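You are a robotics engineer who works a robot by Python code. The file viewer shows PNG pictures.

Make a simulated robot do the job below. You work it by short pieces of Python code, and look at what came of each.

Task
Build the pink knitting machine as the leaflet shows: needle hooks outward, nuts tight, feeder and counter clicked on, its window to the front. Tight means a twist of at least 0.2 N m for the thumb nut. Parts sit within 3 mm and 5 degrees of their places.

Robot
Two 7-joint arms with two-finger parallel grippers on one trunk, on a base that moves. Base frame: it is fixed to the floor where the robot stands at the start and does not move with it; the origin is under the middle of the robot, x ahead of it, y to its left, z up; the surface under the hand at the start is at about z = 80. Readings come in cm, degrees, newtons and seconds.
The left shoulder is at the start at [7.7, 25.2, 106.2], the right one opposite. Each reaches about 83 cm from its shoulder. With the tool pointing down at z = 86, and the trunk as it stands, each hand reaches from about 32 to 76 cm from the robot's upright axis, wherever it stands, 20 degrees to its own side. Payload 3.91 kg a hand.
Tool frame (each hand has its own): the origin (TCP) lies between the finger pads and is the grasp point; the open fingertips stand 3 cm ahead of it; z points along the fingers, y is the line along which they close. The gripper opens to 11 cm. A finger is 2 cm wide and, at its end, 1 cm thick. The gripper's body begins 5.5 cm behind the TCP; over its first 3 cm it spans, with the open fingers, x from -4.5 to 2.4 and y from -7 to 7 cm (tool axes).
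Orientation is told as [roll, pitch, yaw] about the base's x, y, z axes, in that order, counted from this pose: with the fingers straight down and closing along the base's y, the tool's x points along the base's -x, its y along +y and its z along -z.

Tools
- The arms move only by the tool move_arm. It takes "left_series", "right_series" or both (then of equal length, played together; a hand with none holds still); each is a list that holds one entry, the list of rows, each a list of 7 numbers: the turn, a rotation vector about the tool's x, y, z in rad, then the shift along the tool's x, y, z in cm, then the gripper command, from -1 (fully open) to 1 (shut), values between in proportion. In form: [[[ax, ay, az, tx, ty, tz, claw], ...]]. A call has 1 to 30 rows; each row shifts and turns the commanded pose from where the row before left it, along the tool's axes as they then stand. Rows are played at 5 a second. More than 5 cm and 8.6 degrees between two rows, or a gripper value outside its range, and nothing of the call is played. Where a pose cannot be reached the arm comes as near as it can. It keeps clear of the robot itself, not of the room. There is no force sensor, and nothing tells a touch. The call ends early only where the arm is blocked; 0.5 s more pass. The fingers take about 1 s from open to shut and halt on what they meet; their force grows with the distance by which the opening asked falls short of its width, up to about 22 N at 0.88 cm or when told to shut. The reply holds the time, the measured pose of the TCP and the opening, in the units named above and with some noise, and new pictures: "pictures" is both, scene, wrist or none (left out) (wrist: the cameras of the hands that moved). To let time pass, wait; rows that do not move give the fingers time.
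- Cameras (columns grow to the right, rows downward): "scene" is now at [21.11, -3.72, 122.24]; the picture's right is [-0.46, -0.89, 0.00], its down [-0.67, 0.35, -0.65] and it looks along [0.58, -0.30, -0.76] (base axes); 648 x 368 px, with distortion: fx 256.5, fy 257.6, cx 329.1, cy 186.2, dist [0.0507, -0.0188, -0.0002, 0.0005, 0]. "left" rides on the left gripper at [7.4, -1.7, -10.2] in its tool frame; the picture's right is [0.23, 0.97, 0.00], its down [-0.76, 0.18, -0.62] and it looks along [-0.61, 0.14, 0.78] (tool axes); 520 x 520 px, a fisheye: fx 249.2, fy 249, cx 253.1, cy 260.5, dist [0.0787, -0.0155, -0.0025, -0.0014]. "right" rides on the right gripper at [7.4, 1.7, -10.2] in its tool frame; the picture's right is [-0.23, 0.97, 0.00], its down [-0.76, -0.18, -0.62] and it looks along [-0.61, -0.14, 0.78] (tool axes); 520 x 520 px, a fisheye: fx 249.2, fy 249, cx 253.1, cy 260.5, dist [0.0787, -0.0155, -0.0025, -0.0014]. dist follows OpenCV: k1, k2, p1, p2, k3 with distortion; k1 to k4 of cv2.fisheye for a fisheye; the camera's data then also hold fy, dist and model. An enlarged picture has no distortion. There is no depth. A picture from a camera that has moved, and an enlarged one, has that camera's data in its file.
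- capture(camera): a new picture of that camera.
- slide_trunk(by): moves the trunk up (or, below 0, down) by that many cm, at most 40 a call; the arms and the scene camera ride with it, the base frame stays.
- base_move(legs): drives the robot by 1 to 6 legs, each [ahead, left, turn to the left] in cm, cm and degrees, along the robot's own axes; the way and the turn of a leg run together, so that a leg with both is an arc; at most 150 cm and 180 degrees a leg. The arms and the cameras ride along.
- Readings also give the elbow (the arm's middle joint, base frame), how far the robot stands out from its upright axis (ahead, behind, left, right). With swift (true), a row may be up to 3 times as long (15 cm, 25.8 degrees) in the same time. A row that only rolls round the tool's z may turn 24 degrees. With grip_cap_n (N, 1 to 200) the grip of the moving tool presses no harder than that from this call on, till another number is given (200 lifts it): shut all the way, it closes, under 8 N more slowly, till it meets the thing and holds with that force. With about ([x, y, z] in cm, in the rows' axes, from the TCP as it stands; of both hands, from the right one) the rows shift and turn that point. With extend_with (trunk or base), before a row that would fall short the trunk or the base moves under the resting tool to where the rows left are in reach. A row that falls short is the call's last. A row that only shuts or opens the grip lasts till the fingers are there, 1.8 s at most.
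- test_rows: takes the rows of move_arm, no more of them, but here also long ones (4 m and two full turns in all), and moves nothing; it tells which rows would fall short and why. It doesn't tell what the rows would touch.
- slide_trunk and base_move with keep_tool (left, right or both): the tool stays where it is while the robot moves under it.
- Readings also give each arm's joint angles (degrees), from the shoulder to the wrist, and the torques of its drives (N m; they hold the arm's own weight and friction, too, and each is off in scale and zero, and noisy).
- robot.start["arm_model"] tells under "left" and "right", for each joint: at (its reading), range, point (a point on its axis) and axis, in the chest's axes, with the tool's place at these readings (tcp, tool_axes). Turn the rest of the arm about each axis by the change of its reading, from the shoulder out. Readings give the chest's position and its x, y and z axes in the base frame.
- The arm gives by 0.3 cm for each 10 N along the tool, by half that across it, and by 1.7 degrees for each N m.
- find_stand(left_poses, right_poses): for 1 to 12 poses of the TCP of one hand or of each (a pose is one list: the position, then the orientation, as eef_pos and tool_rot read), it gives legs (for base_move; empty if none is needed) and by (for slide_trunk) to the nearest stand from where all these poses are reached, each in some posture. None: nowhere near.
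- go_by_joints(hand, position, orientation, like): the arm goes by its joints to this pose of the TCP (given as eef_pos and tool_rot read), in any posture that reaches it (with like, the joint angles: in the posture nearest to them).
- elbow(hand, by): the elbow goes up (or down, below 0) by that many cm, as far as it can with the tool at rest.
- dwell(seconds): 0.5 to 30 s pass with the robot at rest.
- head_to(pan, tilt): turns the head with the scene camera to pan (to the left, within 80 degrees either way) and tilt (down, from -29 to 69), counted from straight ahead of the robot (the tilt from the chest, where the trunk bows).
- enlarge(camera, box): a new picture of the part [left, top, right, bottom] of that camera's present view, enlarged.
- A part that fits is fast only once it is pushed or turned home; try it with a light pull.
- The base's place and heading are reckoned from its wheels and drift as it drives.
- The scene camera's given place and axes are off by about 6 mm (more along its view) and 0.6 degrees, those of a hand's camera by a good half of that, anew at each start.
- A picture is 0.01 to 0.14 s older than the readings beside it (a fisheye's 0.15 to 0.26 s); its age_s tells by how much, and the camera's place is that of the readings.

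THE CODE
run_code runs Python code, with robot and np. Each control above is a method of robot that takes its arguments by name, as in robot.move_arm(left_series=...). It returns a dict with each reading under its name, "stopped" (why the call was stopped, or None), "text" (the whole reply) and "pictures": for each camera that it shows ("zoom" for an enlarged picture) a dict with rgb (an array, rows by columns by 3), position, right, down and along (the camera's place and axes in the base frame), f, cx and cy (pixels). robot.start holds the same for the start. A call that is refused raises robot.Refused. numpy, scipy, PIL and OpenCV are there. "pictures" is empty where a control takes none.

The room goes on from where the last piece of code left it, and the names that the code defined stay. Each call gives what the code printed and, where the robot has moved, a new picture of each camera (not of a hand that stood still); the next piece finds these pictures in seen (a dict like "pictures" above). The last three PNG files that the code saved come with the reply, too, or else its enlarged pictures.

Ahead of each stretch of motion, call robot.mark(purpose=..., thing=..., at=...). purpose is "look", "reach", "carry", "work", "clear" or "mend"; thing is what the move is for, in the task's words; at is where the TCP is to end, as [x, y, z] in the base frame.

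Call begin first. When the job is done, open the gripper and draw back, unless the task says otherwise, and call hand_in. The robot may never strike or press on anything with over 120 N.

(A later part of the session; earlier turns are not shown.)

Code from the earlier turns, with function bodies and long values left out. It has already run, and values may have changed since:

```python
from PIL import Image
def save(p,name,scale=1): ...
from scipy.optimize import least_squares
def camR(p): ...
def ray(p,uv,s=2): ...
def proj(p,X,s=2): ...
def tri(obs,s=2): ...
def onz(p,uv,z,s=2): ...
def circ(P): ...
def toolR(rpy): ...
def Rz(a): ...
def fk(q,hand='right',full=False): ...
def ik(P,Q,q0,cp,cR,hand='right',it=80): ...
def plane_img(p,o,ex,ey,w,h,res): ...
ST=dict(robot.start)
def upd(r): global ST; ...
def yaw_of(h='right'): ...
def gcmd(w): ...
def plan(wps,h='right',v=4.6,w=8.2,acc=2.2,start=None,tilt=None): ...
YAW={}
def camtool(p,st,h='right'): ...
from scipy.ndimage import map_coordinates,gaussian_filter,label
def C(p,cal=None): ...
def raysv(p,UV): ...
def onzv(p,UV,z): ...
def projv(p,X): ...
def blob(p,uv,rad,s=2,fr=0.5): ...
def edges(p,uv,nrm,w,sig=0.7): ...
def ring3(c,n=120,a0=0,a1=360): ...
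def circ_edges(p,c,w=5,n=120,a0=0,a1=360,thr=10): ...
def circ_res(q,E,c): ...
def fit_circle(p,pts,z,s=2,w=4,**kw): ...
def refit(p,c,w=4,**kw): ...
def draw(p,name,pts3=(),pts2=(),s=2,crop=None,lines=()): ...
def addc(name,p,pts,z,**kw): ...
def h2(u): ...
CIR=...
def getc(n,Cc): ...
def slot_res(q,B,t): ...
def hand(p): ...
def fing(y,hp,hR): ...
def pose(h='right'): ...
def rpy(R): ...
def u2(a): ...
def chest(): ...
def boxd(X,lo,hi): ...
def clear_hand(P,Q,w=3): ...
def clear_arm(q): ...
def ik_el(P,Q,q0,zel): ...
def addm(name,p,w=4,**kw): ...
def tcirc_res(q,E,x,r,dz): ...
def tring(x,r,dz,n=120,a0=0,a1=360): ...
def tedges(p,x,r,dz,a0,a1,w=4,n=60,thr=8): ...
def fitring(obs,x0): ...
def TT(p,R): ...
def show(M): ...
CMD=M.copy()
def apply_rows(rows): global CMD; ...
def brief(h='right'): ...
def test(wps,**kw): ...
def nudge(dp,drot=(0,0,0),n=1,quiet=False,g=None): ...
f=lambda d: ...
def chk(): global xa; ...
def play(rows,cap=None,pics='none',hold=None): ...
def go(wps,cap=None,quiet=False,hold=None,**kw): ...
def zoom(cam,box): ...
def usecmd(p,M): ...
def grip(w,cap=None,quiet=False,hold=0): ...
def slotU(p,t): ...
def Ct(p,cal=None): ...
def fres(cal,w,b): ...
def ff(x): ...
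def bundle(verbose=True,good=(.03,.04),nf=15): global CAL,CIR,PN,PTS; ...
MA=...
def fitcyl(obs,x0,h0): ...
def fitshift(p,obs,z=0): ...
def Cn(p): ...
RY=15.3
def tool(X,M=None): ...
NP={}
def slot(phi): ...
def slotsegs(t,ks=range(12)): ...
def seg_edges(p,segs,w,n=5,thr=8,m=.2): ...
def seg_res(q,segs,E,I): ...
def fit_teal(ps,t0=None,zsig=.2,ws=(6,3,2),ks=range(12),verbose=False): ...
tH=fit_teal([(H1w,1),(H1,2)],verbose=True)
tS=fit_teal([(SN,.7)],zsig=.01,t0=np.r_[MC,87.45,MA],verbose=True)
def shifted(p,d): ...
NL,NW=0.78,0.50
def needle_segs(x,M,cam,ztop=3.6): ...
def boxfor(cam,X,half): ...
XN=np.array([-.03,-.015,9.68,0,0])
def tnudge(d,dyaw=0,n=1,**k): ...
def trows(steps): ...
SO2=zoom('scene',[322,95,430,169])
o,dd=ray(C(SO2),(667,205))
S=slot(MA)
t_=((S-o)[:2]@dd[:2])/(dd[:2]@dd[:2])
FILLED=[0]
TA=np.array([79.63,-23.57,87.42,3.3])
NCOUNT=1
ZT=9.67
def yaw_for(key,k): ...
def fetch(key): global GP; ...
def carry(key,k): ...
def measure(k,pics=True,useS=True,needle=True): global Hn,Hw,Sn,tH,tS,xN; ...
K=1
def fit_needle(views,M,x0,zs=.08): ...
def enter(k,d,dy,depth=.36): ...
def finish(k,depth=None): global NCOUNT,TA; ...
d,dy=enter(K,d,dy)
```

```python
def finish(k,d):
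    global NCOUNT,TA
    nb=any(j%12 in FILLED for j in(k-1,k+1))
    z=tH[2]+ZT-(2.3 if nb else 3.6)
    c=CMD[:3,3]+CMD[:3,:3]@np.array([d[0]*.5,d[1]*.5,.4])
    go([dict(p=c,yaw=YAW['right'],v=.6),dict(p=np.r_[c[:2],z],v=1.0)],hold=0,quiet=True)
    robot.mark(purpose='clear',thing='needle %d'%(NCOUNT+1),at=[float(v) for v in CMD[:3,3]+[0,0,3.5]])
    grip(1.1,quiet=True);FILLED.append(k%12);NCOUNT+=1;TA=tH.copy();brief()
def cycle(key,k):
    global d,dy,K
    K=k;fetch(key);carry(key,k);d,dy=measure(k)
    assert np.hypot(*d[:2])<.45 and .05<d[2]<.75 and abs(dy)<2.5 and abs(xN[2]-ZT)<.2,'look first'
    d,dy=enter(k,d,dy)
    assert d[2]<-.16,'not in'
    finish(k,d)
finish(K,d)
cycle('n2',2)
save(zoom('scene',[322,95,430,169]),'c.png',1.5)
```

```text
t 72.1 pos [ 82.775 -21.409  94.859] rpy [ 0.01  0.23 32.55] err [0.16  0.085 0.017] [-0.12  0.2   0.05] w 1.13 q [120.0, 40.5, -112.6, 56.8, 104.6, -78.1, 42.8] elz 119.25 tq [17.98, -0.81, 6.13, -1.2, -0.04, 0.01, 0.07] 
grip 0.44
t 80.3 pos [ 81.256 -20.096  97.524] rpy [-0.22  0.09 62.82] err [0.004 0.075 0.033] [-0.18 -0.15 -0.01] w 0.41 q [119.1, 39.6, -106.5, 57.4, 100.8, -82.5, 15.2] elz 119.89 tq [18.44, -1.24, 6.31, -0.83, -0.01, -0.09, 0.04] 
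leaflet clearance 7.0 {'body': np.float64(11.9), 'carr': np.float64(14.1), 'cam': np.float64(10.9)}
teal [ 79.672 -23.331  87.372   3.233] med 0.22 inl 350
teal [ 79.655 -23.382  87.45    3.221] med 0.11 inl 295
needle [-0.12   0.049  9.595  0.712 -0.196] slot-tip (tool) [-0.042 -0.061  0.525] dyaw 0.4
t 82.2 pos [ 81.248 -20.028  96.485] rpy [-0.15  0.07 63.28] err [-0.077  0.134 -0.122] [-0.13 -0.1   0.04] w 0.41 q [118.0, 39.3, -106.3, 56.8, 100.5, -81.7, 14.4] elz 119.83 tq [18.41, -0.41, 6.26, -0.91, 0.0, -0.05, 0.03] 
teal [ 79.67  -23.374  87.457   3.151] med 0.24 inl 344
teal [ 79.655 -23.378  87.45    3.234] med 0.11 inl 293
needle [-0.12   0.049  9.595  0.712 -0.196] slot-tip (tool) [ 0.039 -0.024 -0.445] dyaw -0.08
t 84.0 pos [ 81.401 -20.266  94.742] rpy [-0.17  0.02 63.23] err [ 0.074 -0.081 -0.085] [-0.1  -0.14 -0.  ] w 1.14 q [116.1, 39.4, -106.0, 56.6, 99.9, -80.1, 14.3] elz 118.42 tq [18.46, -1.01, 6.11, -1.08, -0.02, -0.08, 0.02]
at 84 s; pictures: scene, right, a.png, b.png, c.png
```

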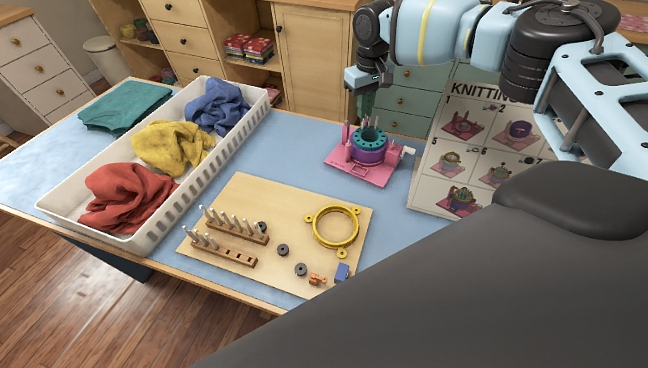

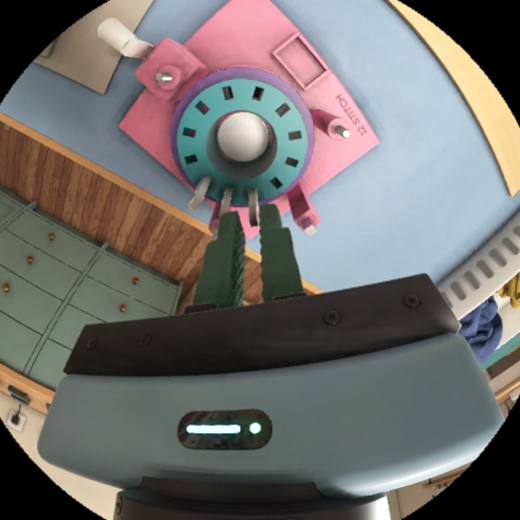

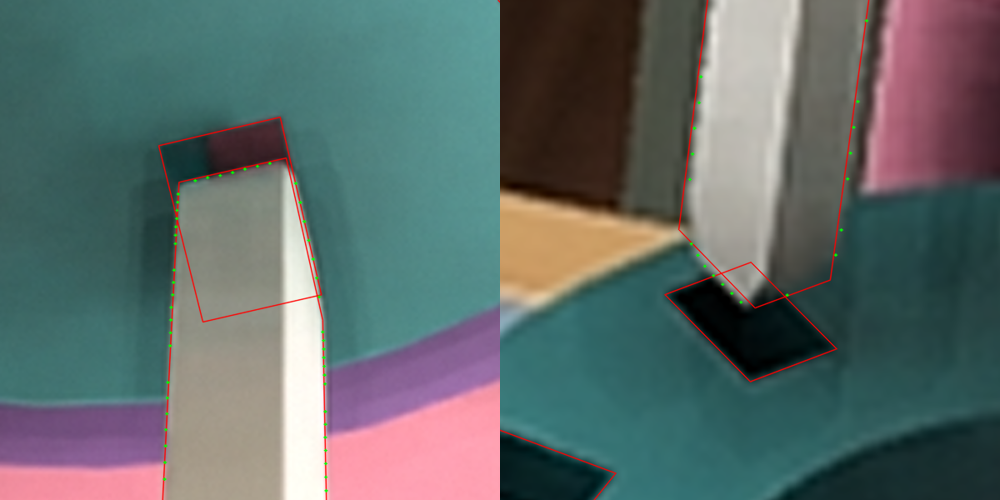

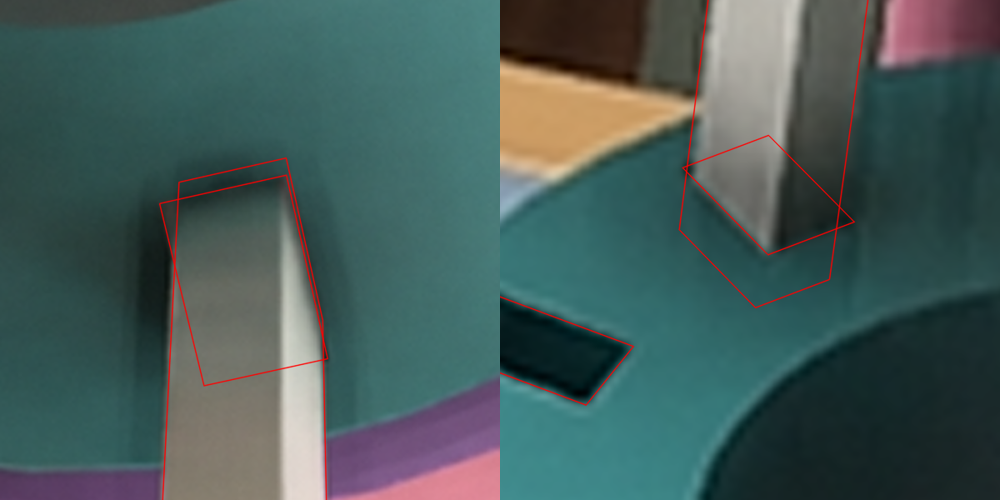

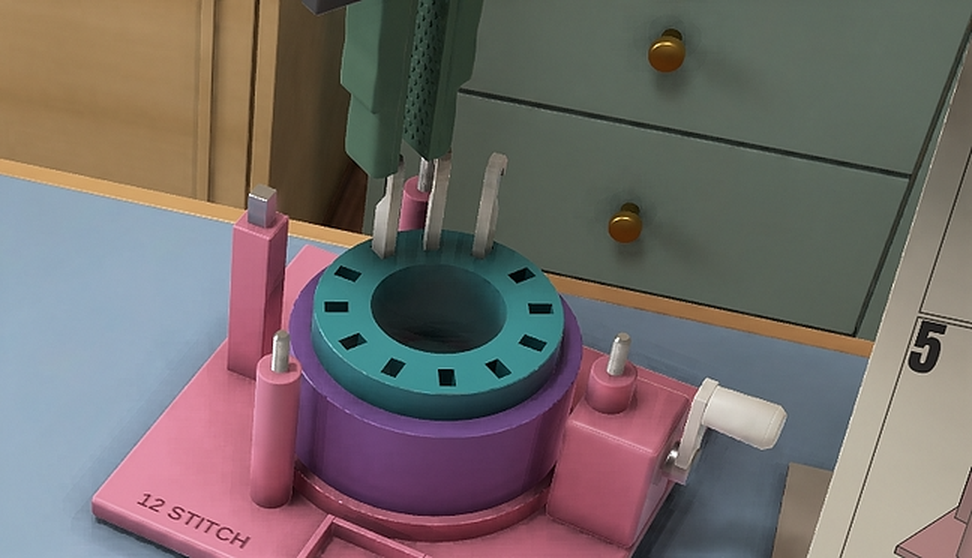

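```python
XN[:2]=[-.09,.03]
def finish(k,d):
    global NCOUNT,TA
    nb=any(j%12 in FILLED for j in(k-1,k+1))
    z=tH[2]+ZT-(2.15 if nb else 3.6)
    c=CMD[:3,3]+CMD[:3,:3]@np.array([d[0]*.5,d[1]*.5,.4])
    go([dict(p=c,yaw=YAW['right'],v=.6),dict(p=np.r_[c[:2],z],v=1.0)],hold=0,quiet=True)
    robot.mark(purpose='clear',thing='needle %d'%(NCOUNT+1),at=[float(v) for v in CMD[:3,3]+[0,0,3.5]])
    grip(1.1,quiet=True);FILLED.append(k%12);NCOUNT+=1;TA=tH.copy();brief();print('leaflet',round(clear_arm(ST['right_joint angles']),1))
cycle('n3',-1)
save(zoom('scene',[322,95,430,169]),'c.png',1.2)
```

```text
grip 0.48
t 92.3 pos [ 83.07  -25.17   97.483] rpy [ -0.02  -0.17 -26.85] err [ 0.198 -0.142  0.006] [-0.09 -0.14  0.  ] w 0.48 q [122.4, 47.8, -110.9, 66.6, 101.4, -80.5, 105.1] elz 120.8 tq [16.55, -1.75, 6.84, -0.89, -0.01, -0.05, 0.02] 
leaflet clearance 5.4 {'body': np.float64(4.6), 'carr': np.float64(9.4), 'cam': np.float64(17.0)}
teal [ 79.655 -23.558  87.406   3.139] med 0.19 inl 338
teal [ 79.662 -23.424  87.452   3.158] med 0.11 inl 285
needle [-0.173  0.014  9.632  0.095 -0.111] slot-tip (tool) [ 0.014 -0.156  0.44 ] dyaw -0.01
t 94.2 pos [ 82.899 -25.262  96.778] rpy [  0.07  -0.45 -26.88] err [ 0.11  -0.101  0.101] [-0.14 -0.43 -0.02] w 0.48 q [122.6, 47.8, -112.8, 67.3, 102.0, -79.0, 105.4] elz 121.36 tq [16.54, -2.52, 6.95, -0.73, 0.15, 0.03, 0.04] 
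teal [ 79.646 -23.466  87.347   3.143] med 0.21 inl 332
teal [ 79.661 -23.405  87.452   3.158] med 0.11 inl 278
needle [-0.173  0.014  9.632  0.095 -0.111] slot-tip (tool) [ 0.049  0.079 -0.302] dyaw 0.0
t 95.9 pos [ 82.86  -25.295  94.853] rpy [  0.23   0.15 -26.85] err [ 0.075 -0.18  -0.014] [0.27 0.03 0.01] w 1.13 q [120.4, 47.8, -112.3, 66.8, 101.7, -77.0, 105.0] elz 119.84 tq [16.45, -2.39, 6.97, -1.27, 0.02, -0.09, 0.04] 
leaflet 3.6
at 96 s; pictures: scene, right, a.png, b.png, c.png
```

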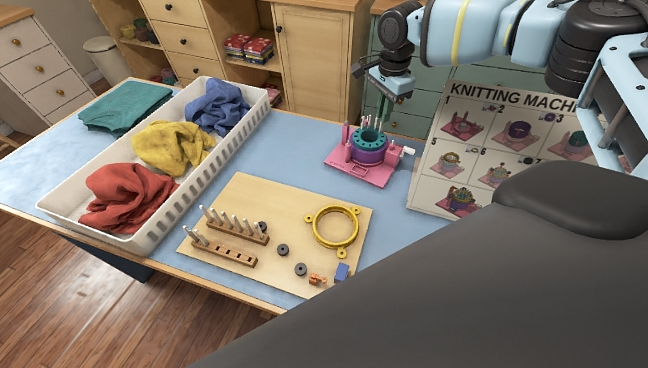

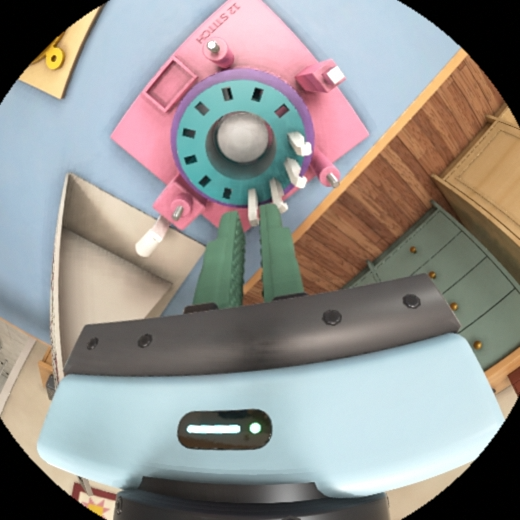

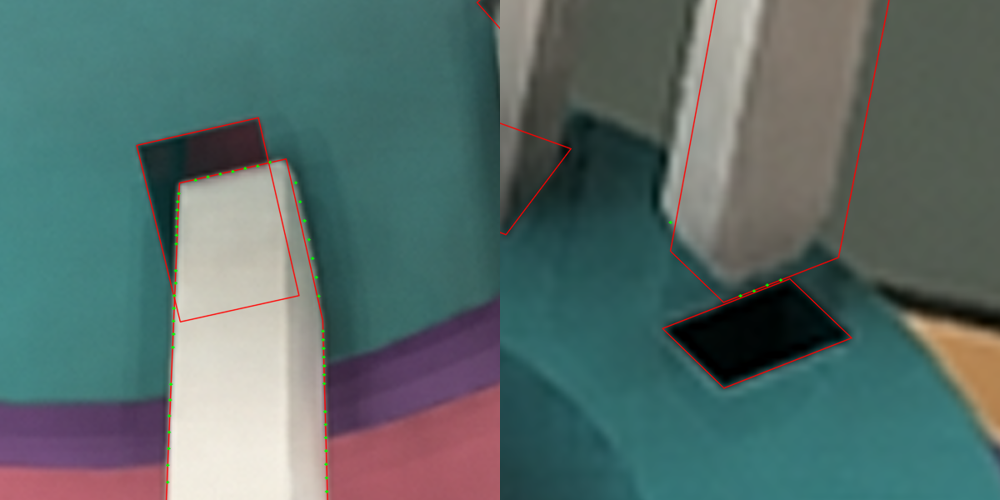

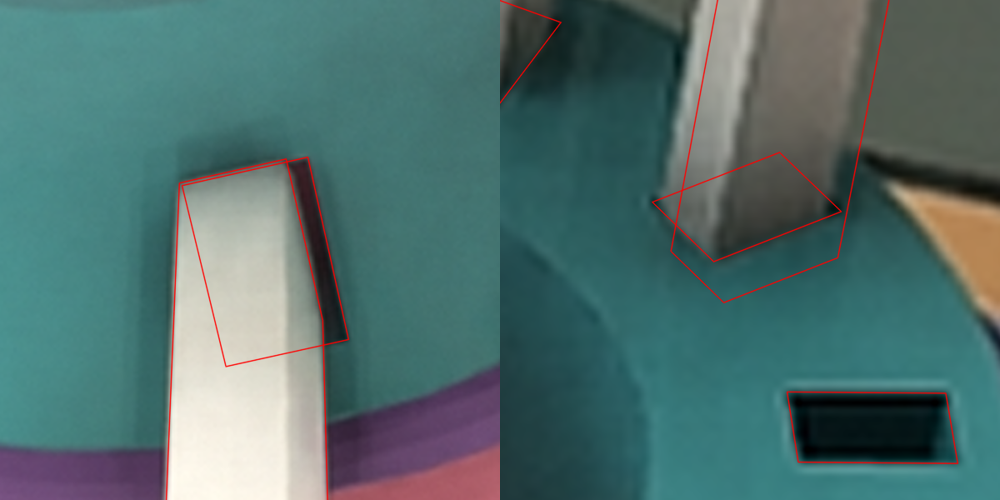

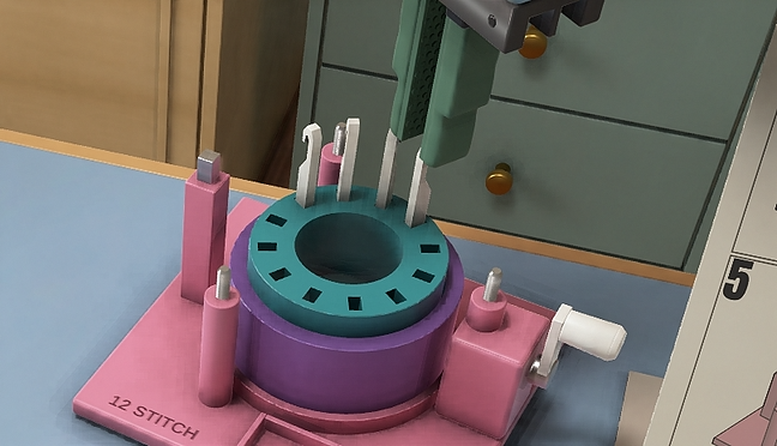

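```python
def zscan(x,views,M):
    (ph,_,_),(ps,dd,_)=views;q=shifted(ps,dd);c=tool(C(ph)['position'],M)
    img=np.stack([gaussian_filter(ps['rgb'][...,i].astype(float),.6) for i in range(3)]);out=[];Z=np.arange(9.15,10.15,.02)
    near=np.array([x[0]+NL/2,x[1],x[2]]);XS=[]
    for z in Z:
        t=c+(near-c)*(z-c[2])/(near[2]-c[2]);xx=np.array([t[0]-NL/2,t[1],z,0,0]);XS.append(xx)
        sg=needle_segs(xx,M,q['position'],5.5);ctr=projv(q,M[:3,:3]@(xx[:3]-[0,0,1])+M[:3,3])[0];sb=[];ss=[]
        for a,b in sg:
            U=projv(q,a+np.linspace(.15,.85,6)[:,None]*(b-a));t_=U[-1]-U[0];L=np.linalg.norm(t_);t_/=L;n=np.array([-t_[1],t_[0]])
            if n@(U.mean(0)-ctr)<0:n=-n
            I=np.stack([map_coordinates(img[i],(U-n*1.).T[::-1],order=1)-map_coordinates(img[i],(U+n*1.).T[::-1],order=1) for i in range(3)],1)
            if abs(a[2]-b[2])<.1: sb.append((np.clip(I[:,0],-20,45).mean(),L))
            else: ss.append((np.clip(np.abs(I).max(1),0,45).mean(),L))
        w=lambda s:sum(a*b for a,b in s)/sum(b for a,b in s)
        out.append(w(sb)+.6*w(ss)-4*((z-ZT)/.3)**2)
    i=int(np.argmax(out));return XS[i],np.array(out)
def fit_needle(views,M,x0,zs=.04):
    x=np.array(x0,float);z0=x[2]
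    for it,(w,vs) in enumerate(((1,views[:1]),(.4,views[:1]),(.25,views))):
        if it==2 and len(views)>1: x,sc_=zscan(x,views,M);z0=x[2];print('zscan',round(z0,2),round(sc_.max(),1),'others',round(np.r_[sc_[:max(0,sc_.argmax()-6)],sc_[sc_.argmax()+7:],0].max(),1))
        ob=[]
        for p,d,w0 in vs:
            q=shifted(p,d);sg=needle_segs(x,M,q['position'],3.6 if p['cam']=='scene' else 6.2)
            E,I=seg_edges(p,[(a-d,b-d) for a,b in sg],max(1.75,w0*w),n=7,thr=8,m=.15);ob.append((p,q,E,I))
        def f(x):
            R=[[(x[2]-z0)/(zs if it==2 else .002)*.5,x[3]/.3*.5,x[4]/.15*.5]]
            for p,q,E,I in ob:
                r=seg_res(q,needle_segs(x,M,q['position'],3.6 if p['cam']=='scene' else 6.2),E,I)*(1 if p['cam']=='scene' else .7)
                R.append(np.sign(r)*.5*np.sqrt(np.log1p((r/.5)**2)))
            return np.concatenate(R)
        s=least_squares(f,x);x=s.x
    return x,ob,s
ZT=9.6
K=-2;fetch('n4');carry('n4',K);d,dy=measure(K)
```

```text
grip 0.47
t 104.8 pos [ 81.631 -26.836  97.293] rpy [  0.05   0.19 -56.98] err [ 0.039 -0.336 -0.004] [ 0.19  0.06 -0.12] w 0.43 q [124.5, 50.8, -114.0, 73.3, 101.8, -78.5, 138.2] elz 121.68 tq [16.37, -3.55, 7.2, -0.92, -0.01, -0.05, 0.03] 
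leaflet clearance 5.2 {'body': np.float64(5.0), 'carr': np.float64(8.4), 'cam': np.float64(17.3)}
teal [ 79.622 -23.504  87.478   3.011] med 0.24 inl 339
teal [ 79.656 -23.397  87.451   2.897] med 0.1 inl 253
zscan 9.69 52.2 others 50.5
needle [-0.237  0.045  9.704 -0.135 -0.372] slot-tip (tool) [ 0.128 -0.065  0.115] dyaw -0.13
at 105 s; pictures: scene, right, a.png
```

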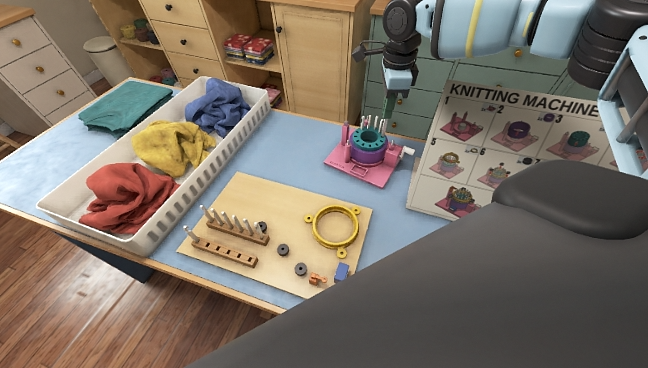

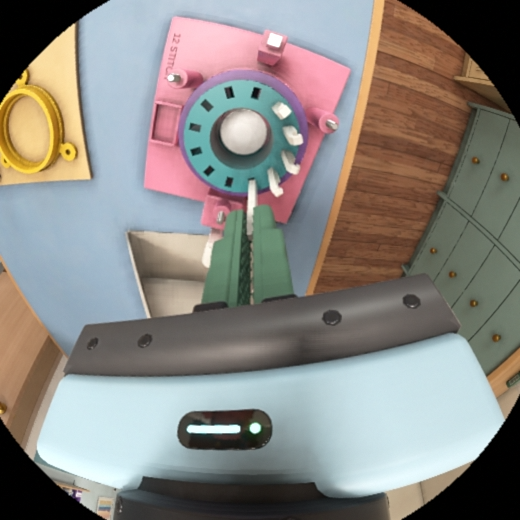

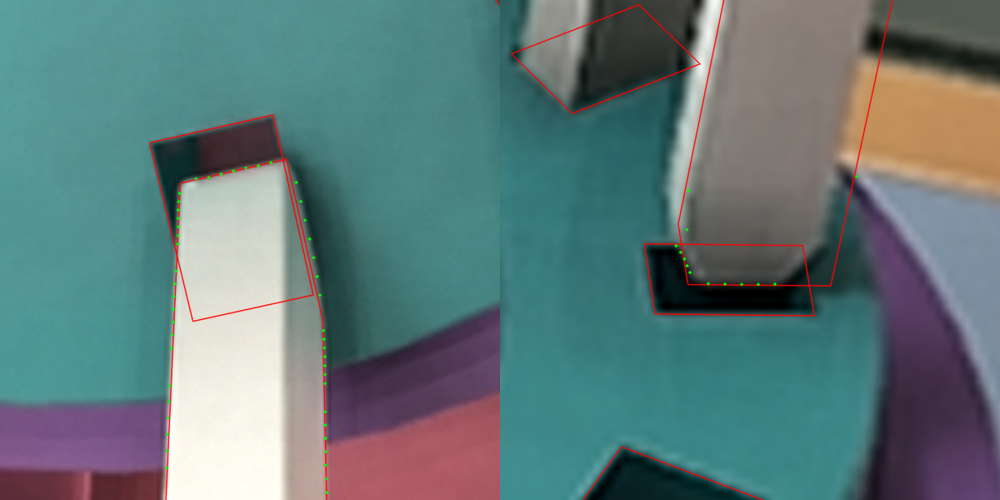

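```python
NL=.76;CH=(.15,.23)
def needle_segs(x,M,cam,ztop=3.6):
    zt=x[2];zc=zt-CH[1];h=NL/2
    pr=np.array([(h,ztop),(h,zc),(h-CH[0],zt),(-h+CH[0],zt),(-h,zc),(-h,ztop)])
    V=lambda a,j:np.array([x[0]+a[0]+np.tan(np.radians(x[3]))*(zt-a[1]),x[1]+j*NW/2+np.tan(np.radians(x[4]))*(zt-a[1]),a[1]])
    c=tool(cam,M);c2=np.array([c[0]-x[0],c[2]]);S=[]
    ns=[np.array([pr[i+1][1]-pr[i][1],-(pr[i+1][0]-pr[i][0])]) for i in range(5)]
    vis=[(c2-pr[i])@ns[i]>0 for i in range(5)]
    if not hasattr(needle_segs,'x'):pass
    key=(id(cam),)
    for j in(-1,1):
        sv=(c[1]-x[1]-j*NW/2)*j>0
        for i in range(5):
            if vis[i]!=sv:
                if i in(0,4):
                    a,b=(pr[1],pr[0]) if i==0 else (pr[4],pr[5])
                    for u,v in((0,.25),(.25,.6),(.6,1)):S.append((V(a+(b-a)*u,j),V(a+(b-a)*v,j)))
                else:S.append((V(pr[i],j),V(pr[i+1],j)))
    for i in range(1,5):
        if vis[i]!=vis[i-1]:S.append((V(pr[i],-1),V(pr[i],1)))
    return [(M[:3,:3]@a+M[:3,3],M[:3,:3]@b+M[:3,3]) for a,b in S]
def zscan(x,views,M):
    (ph,_,_),(ps,dd,_)=views;q=shifted(ps,dd);c=tool(C(ph)['position'],M)
    img=np.stack([gaussian_filter(ps['rgb'][...,i].astype(float),.6) for i in range(3)]);out=[];Z=np.arange(9.3,10.2,.02)
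    near=np.array([x[0]+NL/2,x[1],x[2]-CH[1]]);XS=[]
    for z in Z:
        t=c+(near-c)*(z-CH[1]-c[2])/(near[2]-c[2]);xx=np.array([t[0]-NL/2,t[1],z,0,0]);XS.append(xx)
        sg=needle_segs(xx,M,q['position'],6.5);ctr=projv(q,M[:3,:3]@(xx[:3]-[0,0,1])+M[:3,3])[0];sb=[];ss=[]
        for a,b in sg:
            U=projv(q,a+np.linspace(.15,.85,6)[:,None]*(b-a));t_=U[-1]-U[0];L=np.linalg.norm(t_);t_/=L;n=np.array([-t_[1],t_[0]])
            if n@(U.mean(0)-ctr)<0:n=-n
            I=np.stack([map_coordinates(img[i],(U-n*.8).T[::-1],order=1)-map_coordinates(img[i],(U+n*.8).T[::-1],order=1) for i in range(3)],1)
            if abs(a[2]-b[2])<.3: sb.append((np.clip(I[:,0],-20,70).mean(),L))
            else: ss.append((np.clip(np.abs(I).max(1),0,70).mean(),L))
        w=lambda s:sum(a*b for a,b in s)/sum(b for a,b in s)
        out.append(w(sb)+.6*w(ss)-4*((z-ZT)/.3)**2)
    i=int(np.argmax(out));return XS[i],np.array(out)
ZT=9.75;XN[:2]=[-.13,.03]
d,dy=measure(K)
```

```text
teal [ 79.622 -23.504  87.478   3.009] med 0.24 inl 336
teal [ 79.656 -23.398  87.451   2.895] med 0.1 inl 254
zscan 9.7 81.8 others 50.5
needle [-0.141  0.065  9.705  0.077 -0.271] slot-tip (tool) [ 0.032 -0.085  0.114] dyaw -0.13
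at 105 s; pictures: a.png
```

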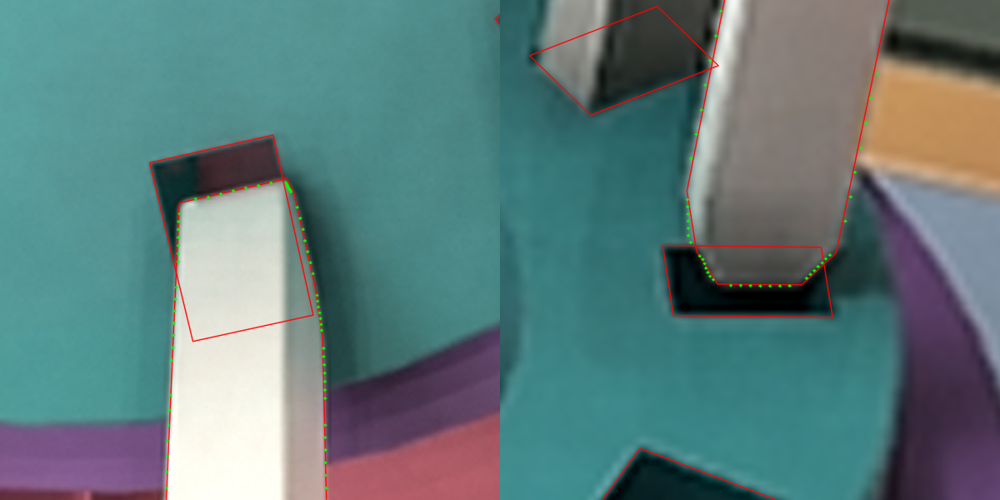

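```python
d,dy=enter(K,d,dy,.42)
assert d[2]<-.2
finish(K,d)
save(zoom('scene',[322,95,430,169]),'c.png',1.2)
```

```text
t 106.7 pos [ 81.44  -26.814  96.724] rpy [  0.07   0.1  -56.93] err [-0.063 -0.295 -0.039] [ 0.12 -0.    0.06] w 0.43 q [124.0, 50.9, -114.0, 73.7, 101.5, -78.0, 138.6] elz 121.7 tq [15.78, -2.32, 7.15, -0.82, 0.01, -0.03, 0.03] 
teal [ 79.683 -23.495  87.432   2.602] med 0.19 inl 339
teal [ 79.659 -23.408  87.452   2.636] med 0.12 inl 253
needle [-0.141  0.065  9.705  0.077 -0.271] slot-tip (tool) [-0.025  0.03  -0.374] dyaw -0.41
t 108.3 pos [ 81.418 -26.885  95.019] rpy [ -0.02   0.09 -56.93] err [-0.104 -0.364 -0.013] [0.06 0.06 0.06] w 1.1 q [121.9, 50.8, -113.9, 73.3, 100.9, -76.2, 138.5] elz 120.94 tq [16.25, -2.11, 7.13, -0.86, -0.01, 0.0, 0.03] 
leaflet 3.4
at 108 s; pictures: scene, right, b.png, c.png
```

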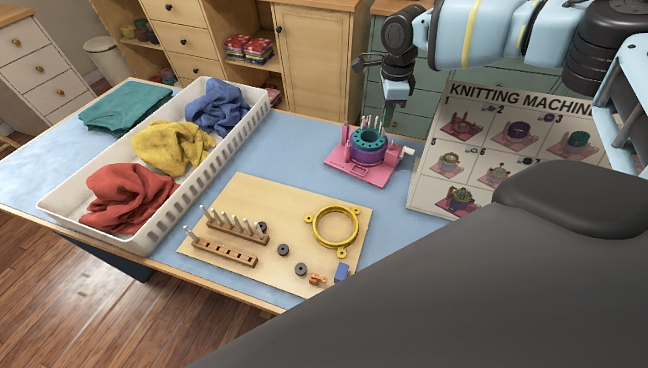

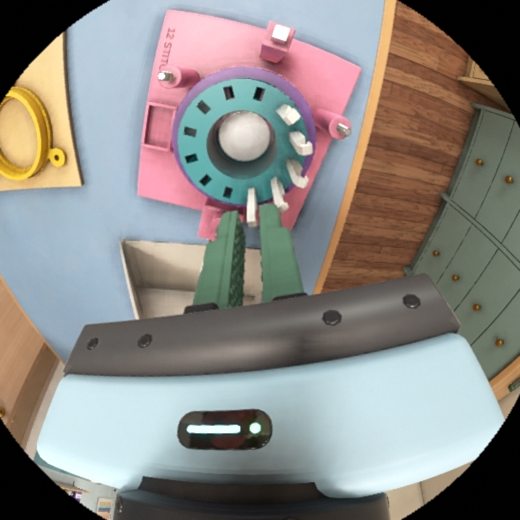

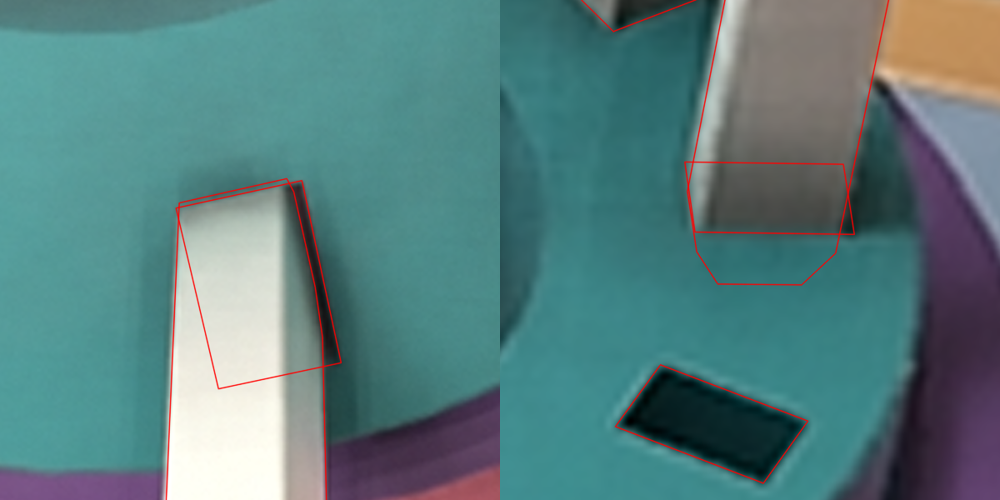

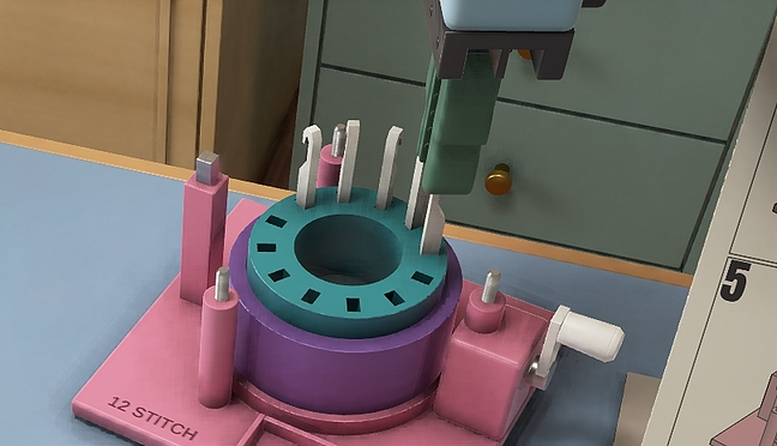

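```python
for k,key in((-3,'n'),(3,'f')):
    y=yaw_for(key,k);S=TA[:3]+CIR['tm'][5]*u2(TA[3]+30*k)
    for z in(103,97.5,95):
        for zel in(122,126,130):
            q,er,el=ik_el(np.r_[S[:2],z],toolR([0,0,y]),ST['right_joint angles'],zel+(z-97.5)*.6);print(k,z,q.round(1),round(er,2),el.round())
    test([dict(dp=[0,0,3],yaw=YAW['right']),dict(p=np.r_[S[:2],103],yaw=y),dict(p=np.r_[S[:2],95],yaw=y)])
```

```text
-3 103 [ 134.4   51.4 -118.6   78.5  105.7  -82.3  171.7] 0.0 [ 74. -57. 125.]
-3 103 [ 144.6   46.1 -137.5   78.5  117.   -73.7  168.3] 0.0 [ 72. -56. 129.]
-3 103 [ 148.9   42.1 -147.    78.6  124.1  -69.1  165.4] 0.01 [ 71. -55. 131.]
-3 97.5 [ 125.5   52.5 -114.    78.9  100.7  -78.7  172.7] 0.0 [ 74. -57. 122.]
-3 97.5 [ 136.5   47.8 -133.3   78.9  111.8  -69.9  170.1] 0.0 [ 73. -56. 126.]
-3 97.5 [ 142.9   42.4 -147.    79.   122.   -63.2  166.4] 0.0 [ 72. -54. 129.]
-3 95 [ 121.4   52.6 -111.9   78.5   98.6  -77.   173. ] 0.0 [ 75. -57. 121.]
-3 95 [ 132.7   48.1 -131.6   78.5  109.8  -68.1  170.6] 0.0 [ 74. -56. 124.]
-3 95 [ 139.9   42.1 -147.    78.5  121.3  -60.5  166.6] 0.0 [ 72. -54. 128.]
8 every row is in reach
3 103 [ 130.2   36.8 -119.9   59.3  112.1  -81.7  166.2] 0.0 [ 71. -49. 125.]
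3 103 [ 139.1   30.1 -143.4   59.3  131.5  -72.6  160.4] 0.0 [ 69. -48. 129.]
3 103 [ 140.3   28.8 -147.    59.5  134.9  -71.2  159.2] 0.02 [ 68. -47. 130.]
3 97.5 [ 123.1   37.7 -116.    59.9  107.5  -78.   167.3] 0.0 [ 71. -49. 122.]
3 97.5 [ 132.4   31.8 -139.1   59.9  126.2  -68.7  162.4] 0.0 [ 70. -47. 126.]
3 97.5 [ 135.    29.  -147.    60.   133.6  -65.7  159.8] 0.01 [ 69. -47. 127.]
3 95 [ 119.9   37.7 -114.6   59.3  105.7  -76.3  167.4] 0.0 [ 71. -49. 120.]
3 95 [ 129.3   32.  -137.9   59.3  124.7  -66.9  162.8] 0.0 [ 70. -47. 124.]
3 95 [ 132.3   28.8 -147.    59.5  133.3  -63.4  159.8] 0.01 [ 69. -46. 126.]
8 every row is in reach
at 109 s; pictures: scene
```

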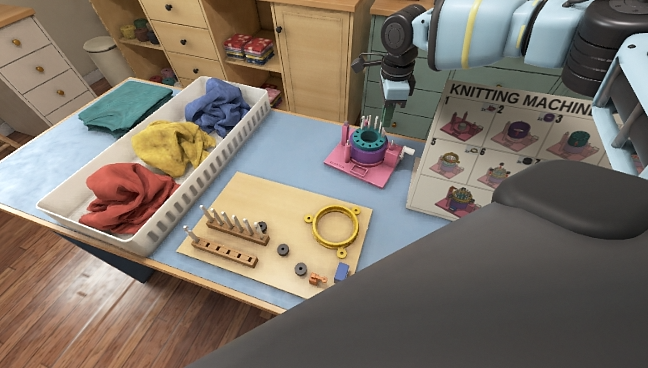

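```python
K=-3;fetch('n5')
robot.mark(purpose='carry',thing='needle 6',at=[79.8,-27.2,95.1])
p=CMD[:3,3].copy();y=yaw_for('n5',K);S=TA[:3]+CIR['tm'][5]*u2(TA[3]+30*K);P=S-toolR([0,0,y])@np.array([XN[0],XN[1],ZT+.4])
wp=[dict(p=p+[0,0,1.8],yaw=RY,v=1.3),dict(p=np.r_[p[:2],103],b=2.5),dict(p=np.r_[P[:2],103],yaw=y)]
test(wp);go(wp,hold=0)
print(clear_arm(ST['right_joint angles']))
```

```text
grip 0.43
18 every row is in reach
t 117.5 pos [ 79.686 -27.494 102.833] rpy [  0.02  -0.02 -87.45] err [-0.129 -0.438 -0.167] [-0.02 -0.02 -0.05] w 0.44 q [130.9, 52.6, -112.9, 78.8, 102.5, -84.7, 172.4] elz 124.14 tq [15.45, -4.91, 7.52, -1.19, -0.07, 0.05, 0.07] 
9.95587673730455
at 118 s; pictures: scene, right, 304_zoom.png
```

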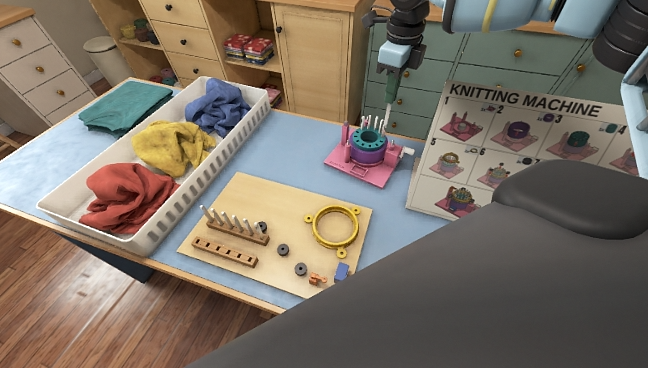

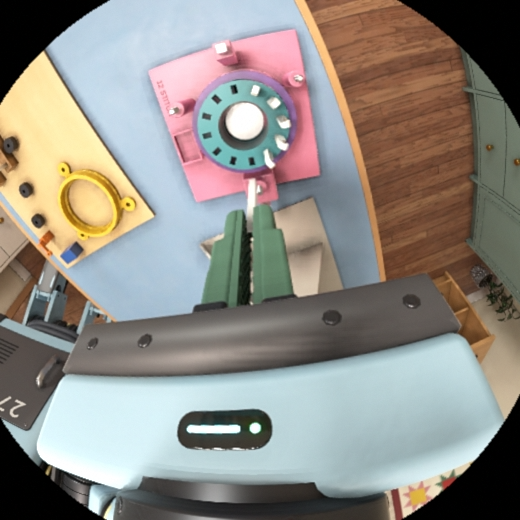

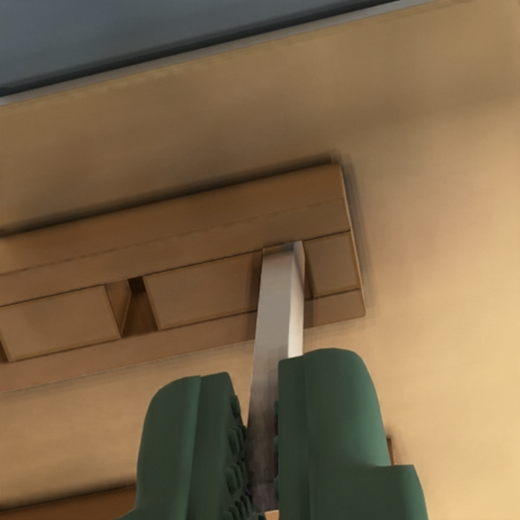

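```python
upd(robot.elbow(hand='right',by=5));brief()
go([dict(p=P,yaw=y,v=2)])
print('leaflet',clear_arm(ST['right_joint angles']))
d,dy=measure(K)
```

```text
t 118.8 pos [ 79.778 -27.537 103.036] rpy [  0.12   0.01 -87.49] err [-0.036 -0.481  0.036] [ 0.01 -0.12 -0.09] w 0.44 q [144.8, 46.5, -137.1, 78.7, 116.6, -74.1, 168.4] elz 129.24 tq [14.65, -7.77, 6.67, -2.12, 0.04, -0.09, 0.01] 
t 120.3 pos [ 79.679 -27.43   97.593] rpy [  0.11   0.1  -87.46] err [-0.135 -0.374  0.011] [ 0.1  -0.11 -0.06] w 0.44 q [135.1, 49.8, -127.5, 79.4, 108.2, -73.5, 171.4] elz 124.17 tq [15.18, -5.95, 6.76, -1.6, -0.01, 0.07, 0.01] 
leaflet 6.378966891562987
teal [ 79.573 -23.607  87.325   2.409] med 0.23 inl 311
teal [ 79.669 -23.425  87.451   2.319] med 0.1 inl 228
zscan 9.88 102.7 others 51.4
needle [-0.102  0.064  9.883  0.064 -0.293] slot-tip (tool) [-0.136 -0.161  0.374] dyaw -0.19
at 120 s; pictures: scene, right, a.png
```

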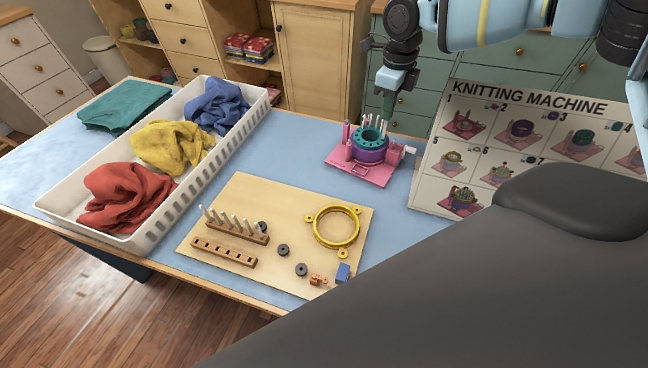

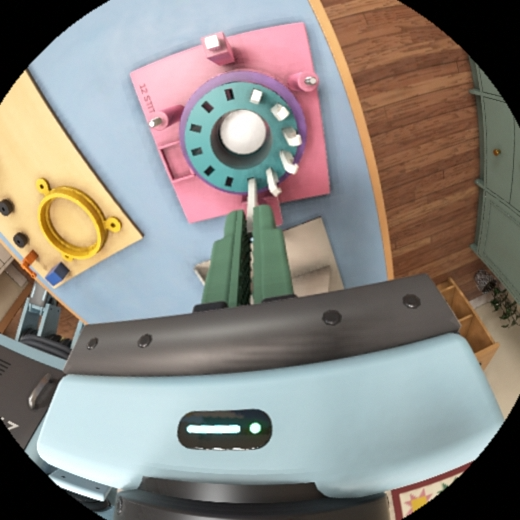

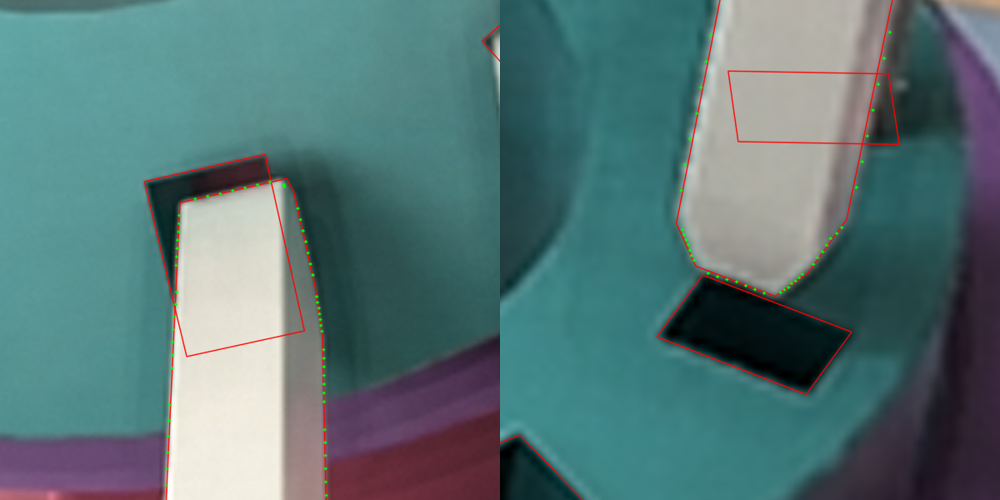

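```python
d[1]*=.8
d,dy=enter(K,d,0,.42)
assert d[2]<-.2
finish(K,d)
save(zoom('scene',[322,95,430,169]),'c.png',1.2)
```

```text
t 122.4 pos [ 79.577 -27.498  96.927] rpy [  0.1    0.   -87.46] err [-0.115 -0.301  0.139] [ 0.   -0.1  -0.07] w 0.44 q [134.4, 50.1, -127.6, 80.0, 107.7, -72.6, 171.8] elz 123.96 tq [15.56, -5.28, 6.95, -1.57, 0.0, -0.09, 0.02] 
teal [ 79.635 -23.544  87.396   2.398] med 0.22 inl 302
teal [ 79.654 -23.431  87.45    2.324] med 0.1 inl 230
needle [-0.102  0.064  9.883  0.064 -0.293] slot-tip (tool) [ 0.061  0.031 -0.491] dyaw -0.2
t 124.0 pos [ 79.611 -27.47   95.087] rpy [  0.02  -0.06 -87.41] err [-0.096 -0.304  0.091] [-0.05 -0.02 -0.01] w 1.15 q [132.3, 50.0, -127.5, 79.8, 106.9, -70.8, 172.0] elz 123.56 tq [15.66, -4.67, 7.04, -1.47, -0.03, 0.0, 0.03] 
leaflet 4.5
at 124 s; pictures: scene, right, b.png, c.png
```

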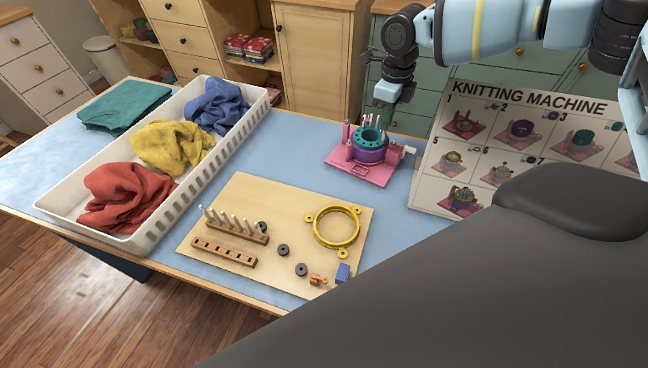

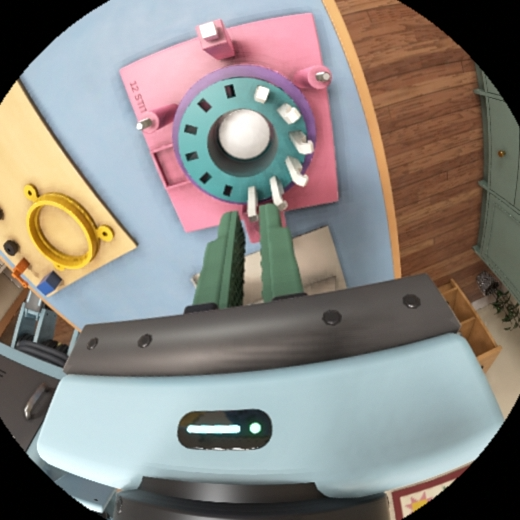

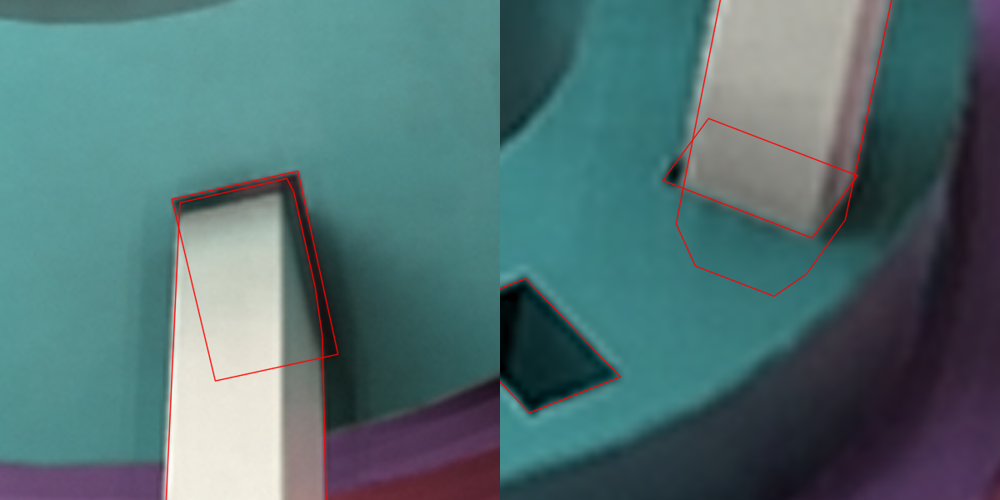

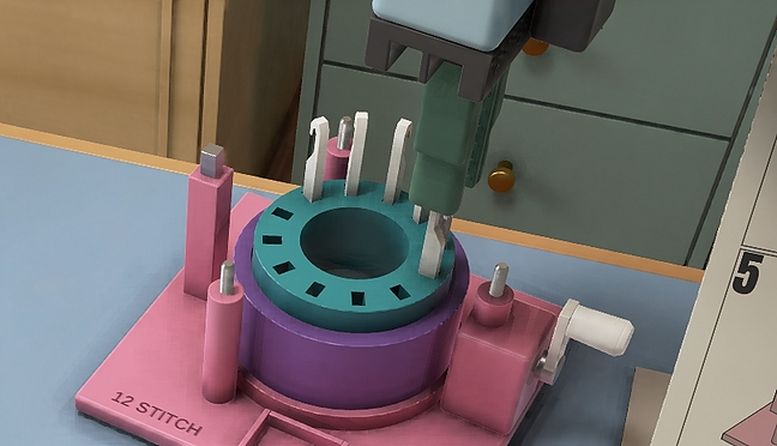

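```python
def carry(key,k):
    y=yaw_for(key,k);S=TA[:3]+CIR['tm'][5]*u2(TA[3]+30*k);R=toolR([0,0,y]);P=S-R@np.array([XN[0],XN[1],ZT+.45])
    robot.mark(purpose='carry',thing='needle %d'%(NCOUNT+1),at=[float(P[0]),float(P[1]),95.1])
    p=CMD[:3,3].copy()
    wp=[dict(p=p+[0,0,1.8],yaw=RY,v=1.3),dict(p=np.r_[p[:2],103],b=2.5),dict(p=np.r_[P[:2],103],yaw=y,b=1.5),dict(p=P,v=2)]
    rows,_=plan(wp,'right',start=(CMD[:3,3].copy(),CMD[:3,:3].copy()));t=robot.test_rows(right_series=[rows[:30]])['text']
    assert 'every row' in t,t
    go(wp);print('leaflet clearance',round(clear_arm(ST['right_joint angles']),1),{k_:round(float(v),1) for k_,v in clear_hand(CMD[:3,3],CMD[:3,:3],.5).items()})
def cycle(key,k):
    global d,dy,K
    K=k;fetch(key);carry(key,k);d,dy=measure(k)
    assert np.hypot(*d[:2])<.45 and .05<d[2]<.85 and abs(dy)<2.5 and abs(xN[2]-ZT)<.3,'look first'
    d[1]*=.85
    d,dy=enter(k,d,dy,.42)
    assert d[2]<-.22,'not in'
    finish(k,d)
XN[:2]=[-.05,.04];ZT=9.78
cycle('f0',3)
save(zoom('scene',[322,95,430,169]),'c.png',1.2)
```

```text
grip 0.46
t 133.1 pos [ 79.424 -20.053  97.607] rpy [ -0.21   0.07 -87.66] err [-0.014 -0.248 -0.018] [ 0.06  0.22 -0.06] w 0.43 q [129.2, 36.7, -125.0, 61.5, 114.3, -75.0, 166.7] elz 123.37 tq [17.77, -2.31, 6.0, -2.02, -0.03, -0.05, 0.02] 
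leaflet clearance 8.9 {'body': 13.0, 'carr': 15.7, 'cam': 23.8}
teal [ 79.836 -23.529  87.493   1.261] med 0.29 inl 207
teal [ 79.664 -23.431  87.451   1.166] med 0.13 inl 199
zscan 9.66 85.3 others 37.9
needle [-0.161 -0.02   9.65  -0.255  0.188] slot-tip (tool) [0.117 0.334 0.482] dyaw -1.14
t 135.2 pos [ 79.653 -19.939  96.69 ] rpy [ -0.2    0.12 -88.59] err [-0.064 -0.263 -0.034] [0.12 0.2  0.15] w 0.43 q [127.9, 36.3, -124.8, 59.8, 114.3, -74.6, 166.7] elz 122.81 tq [18.82, -2.5, 5.78, -2.07, -0.05, 0.0, 0.03] 
teal [ 79.72  -23.511  87.439   0.817] med 0.33 inl 192
teal [ 79.695 -23.43   87.45    0.798] med 0.1 inl 187
needle [-0.161 -0.02   9.65  -0.255  0.188] slot-tip (tool) [ 0.02  -0.034 -0.366] dyaw -0.44
t 136.7 pos [ 79.701 -20.029  95.161] rpy [ -0.14   0.18 -88.61] err [ 0.    -0.363  0.092] [0.17 0.14 0.13] w 1.15 q [126.2, 36.2, -124.6, 59.6, 113.6, -73.1, 166.8] elz 121.81 tq [18.52, -2.36, 5.83, -1.96, -0.01, -0.01, 0.03] 
leaflet 7.4
at 137 s; pictures: scene, right, a.png, b.png, c.png
```

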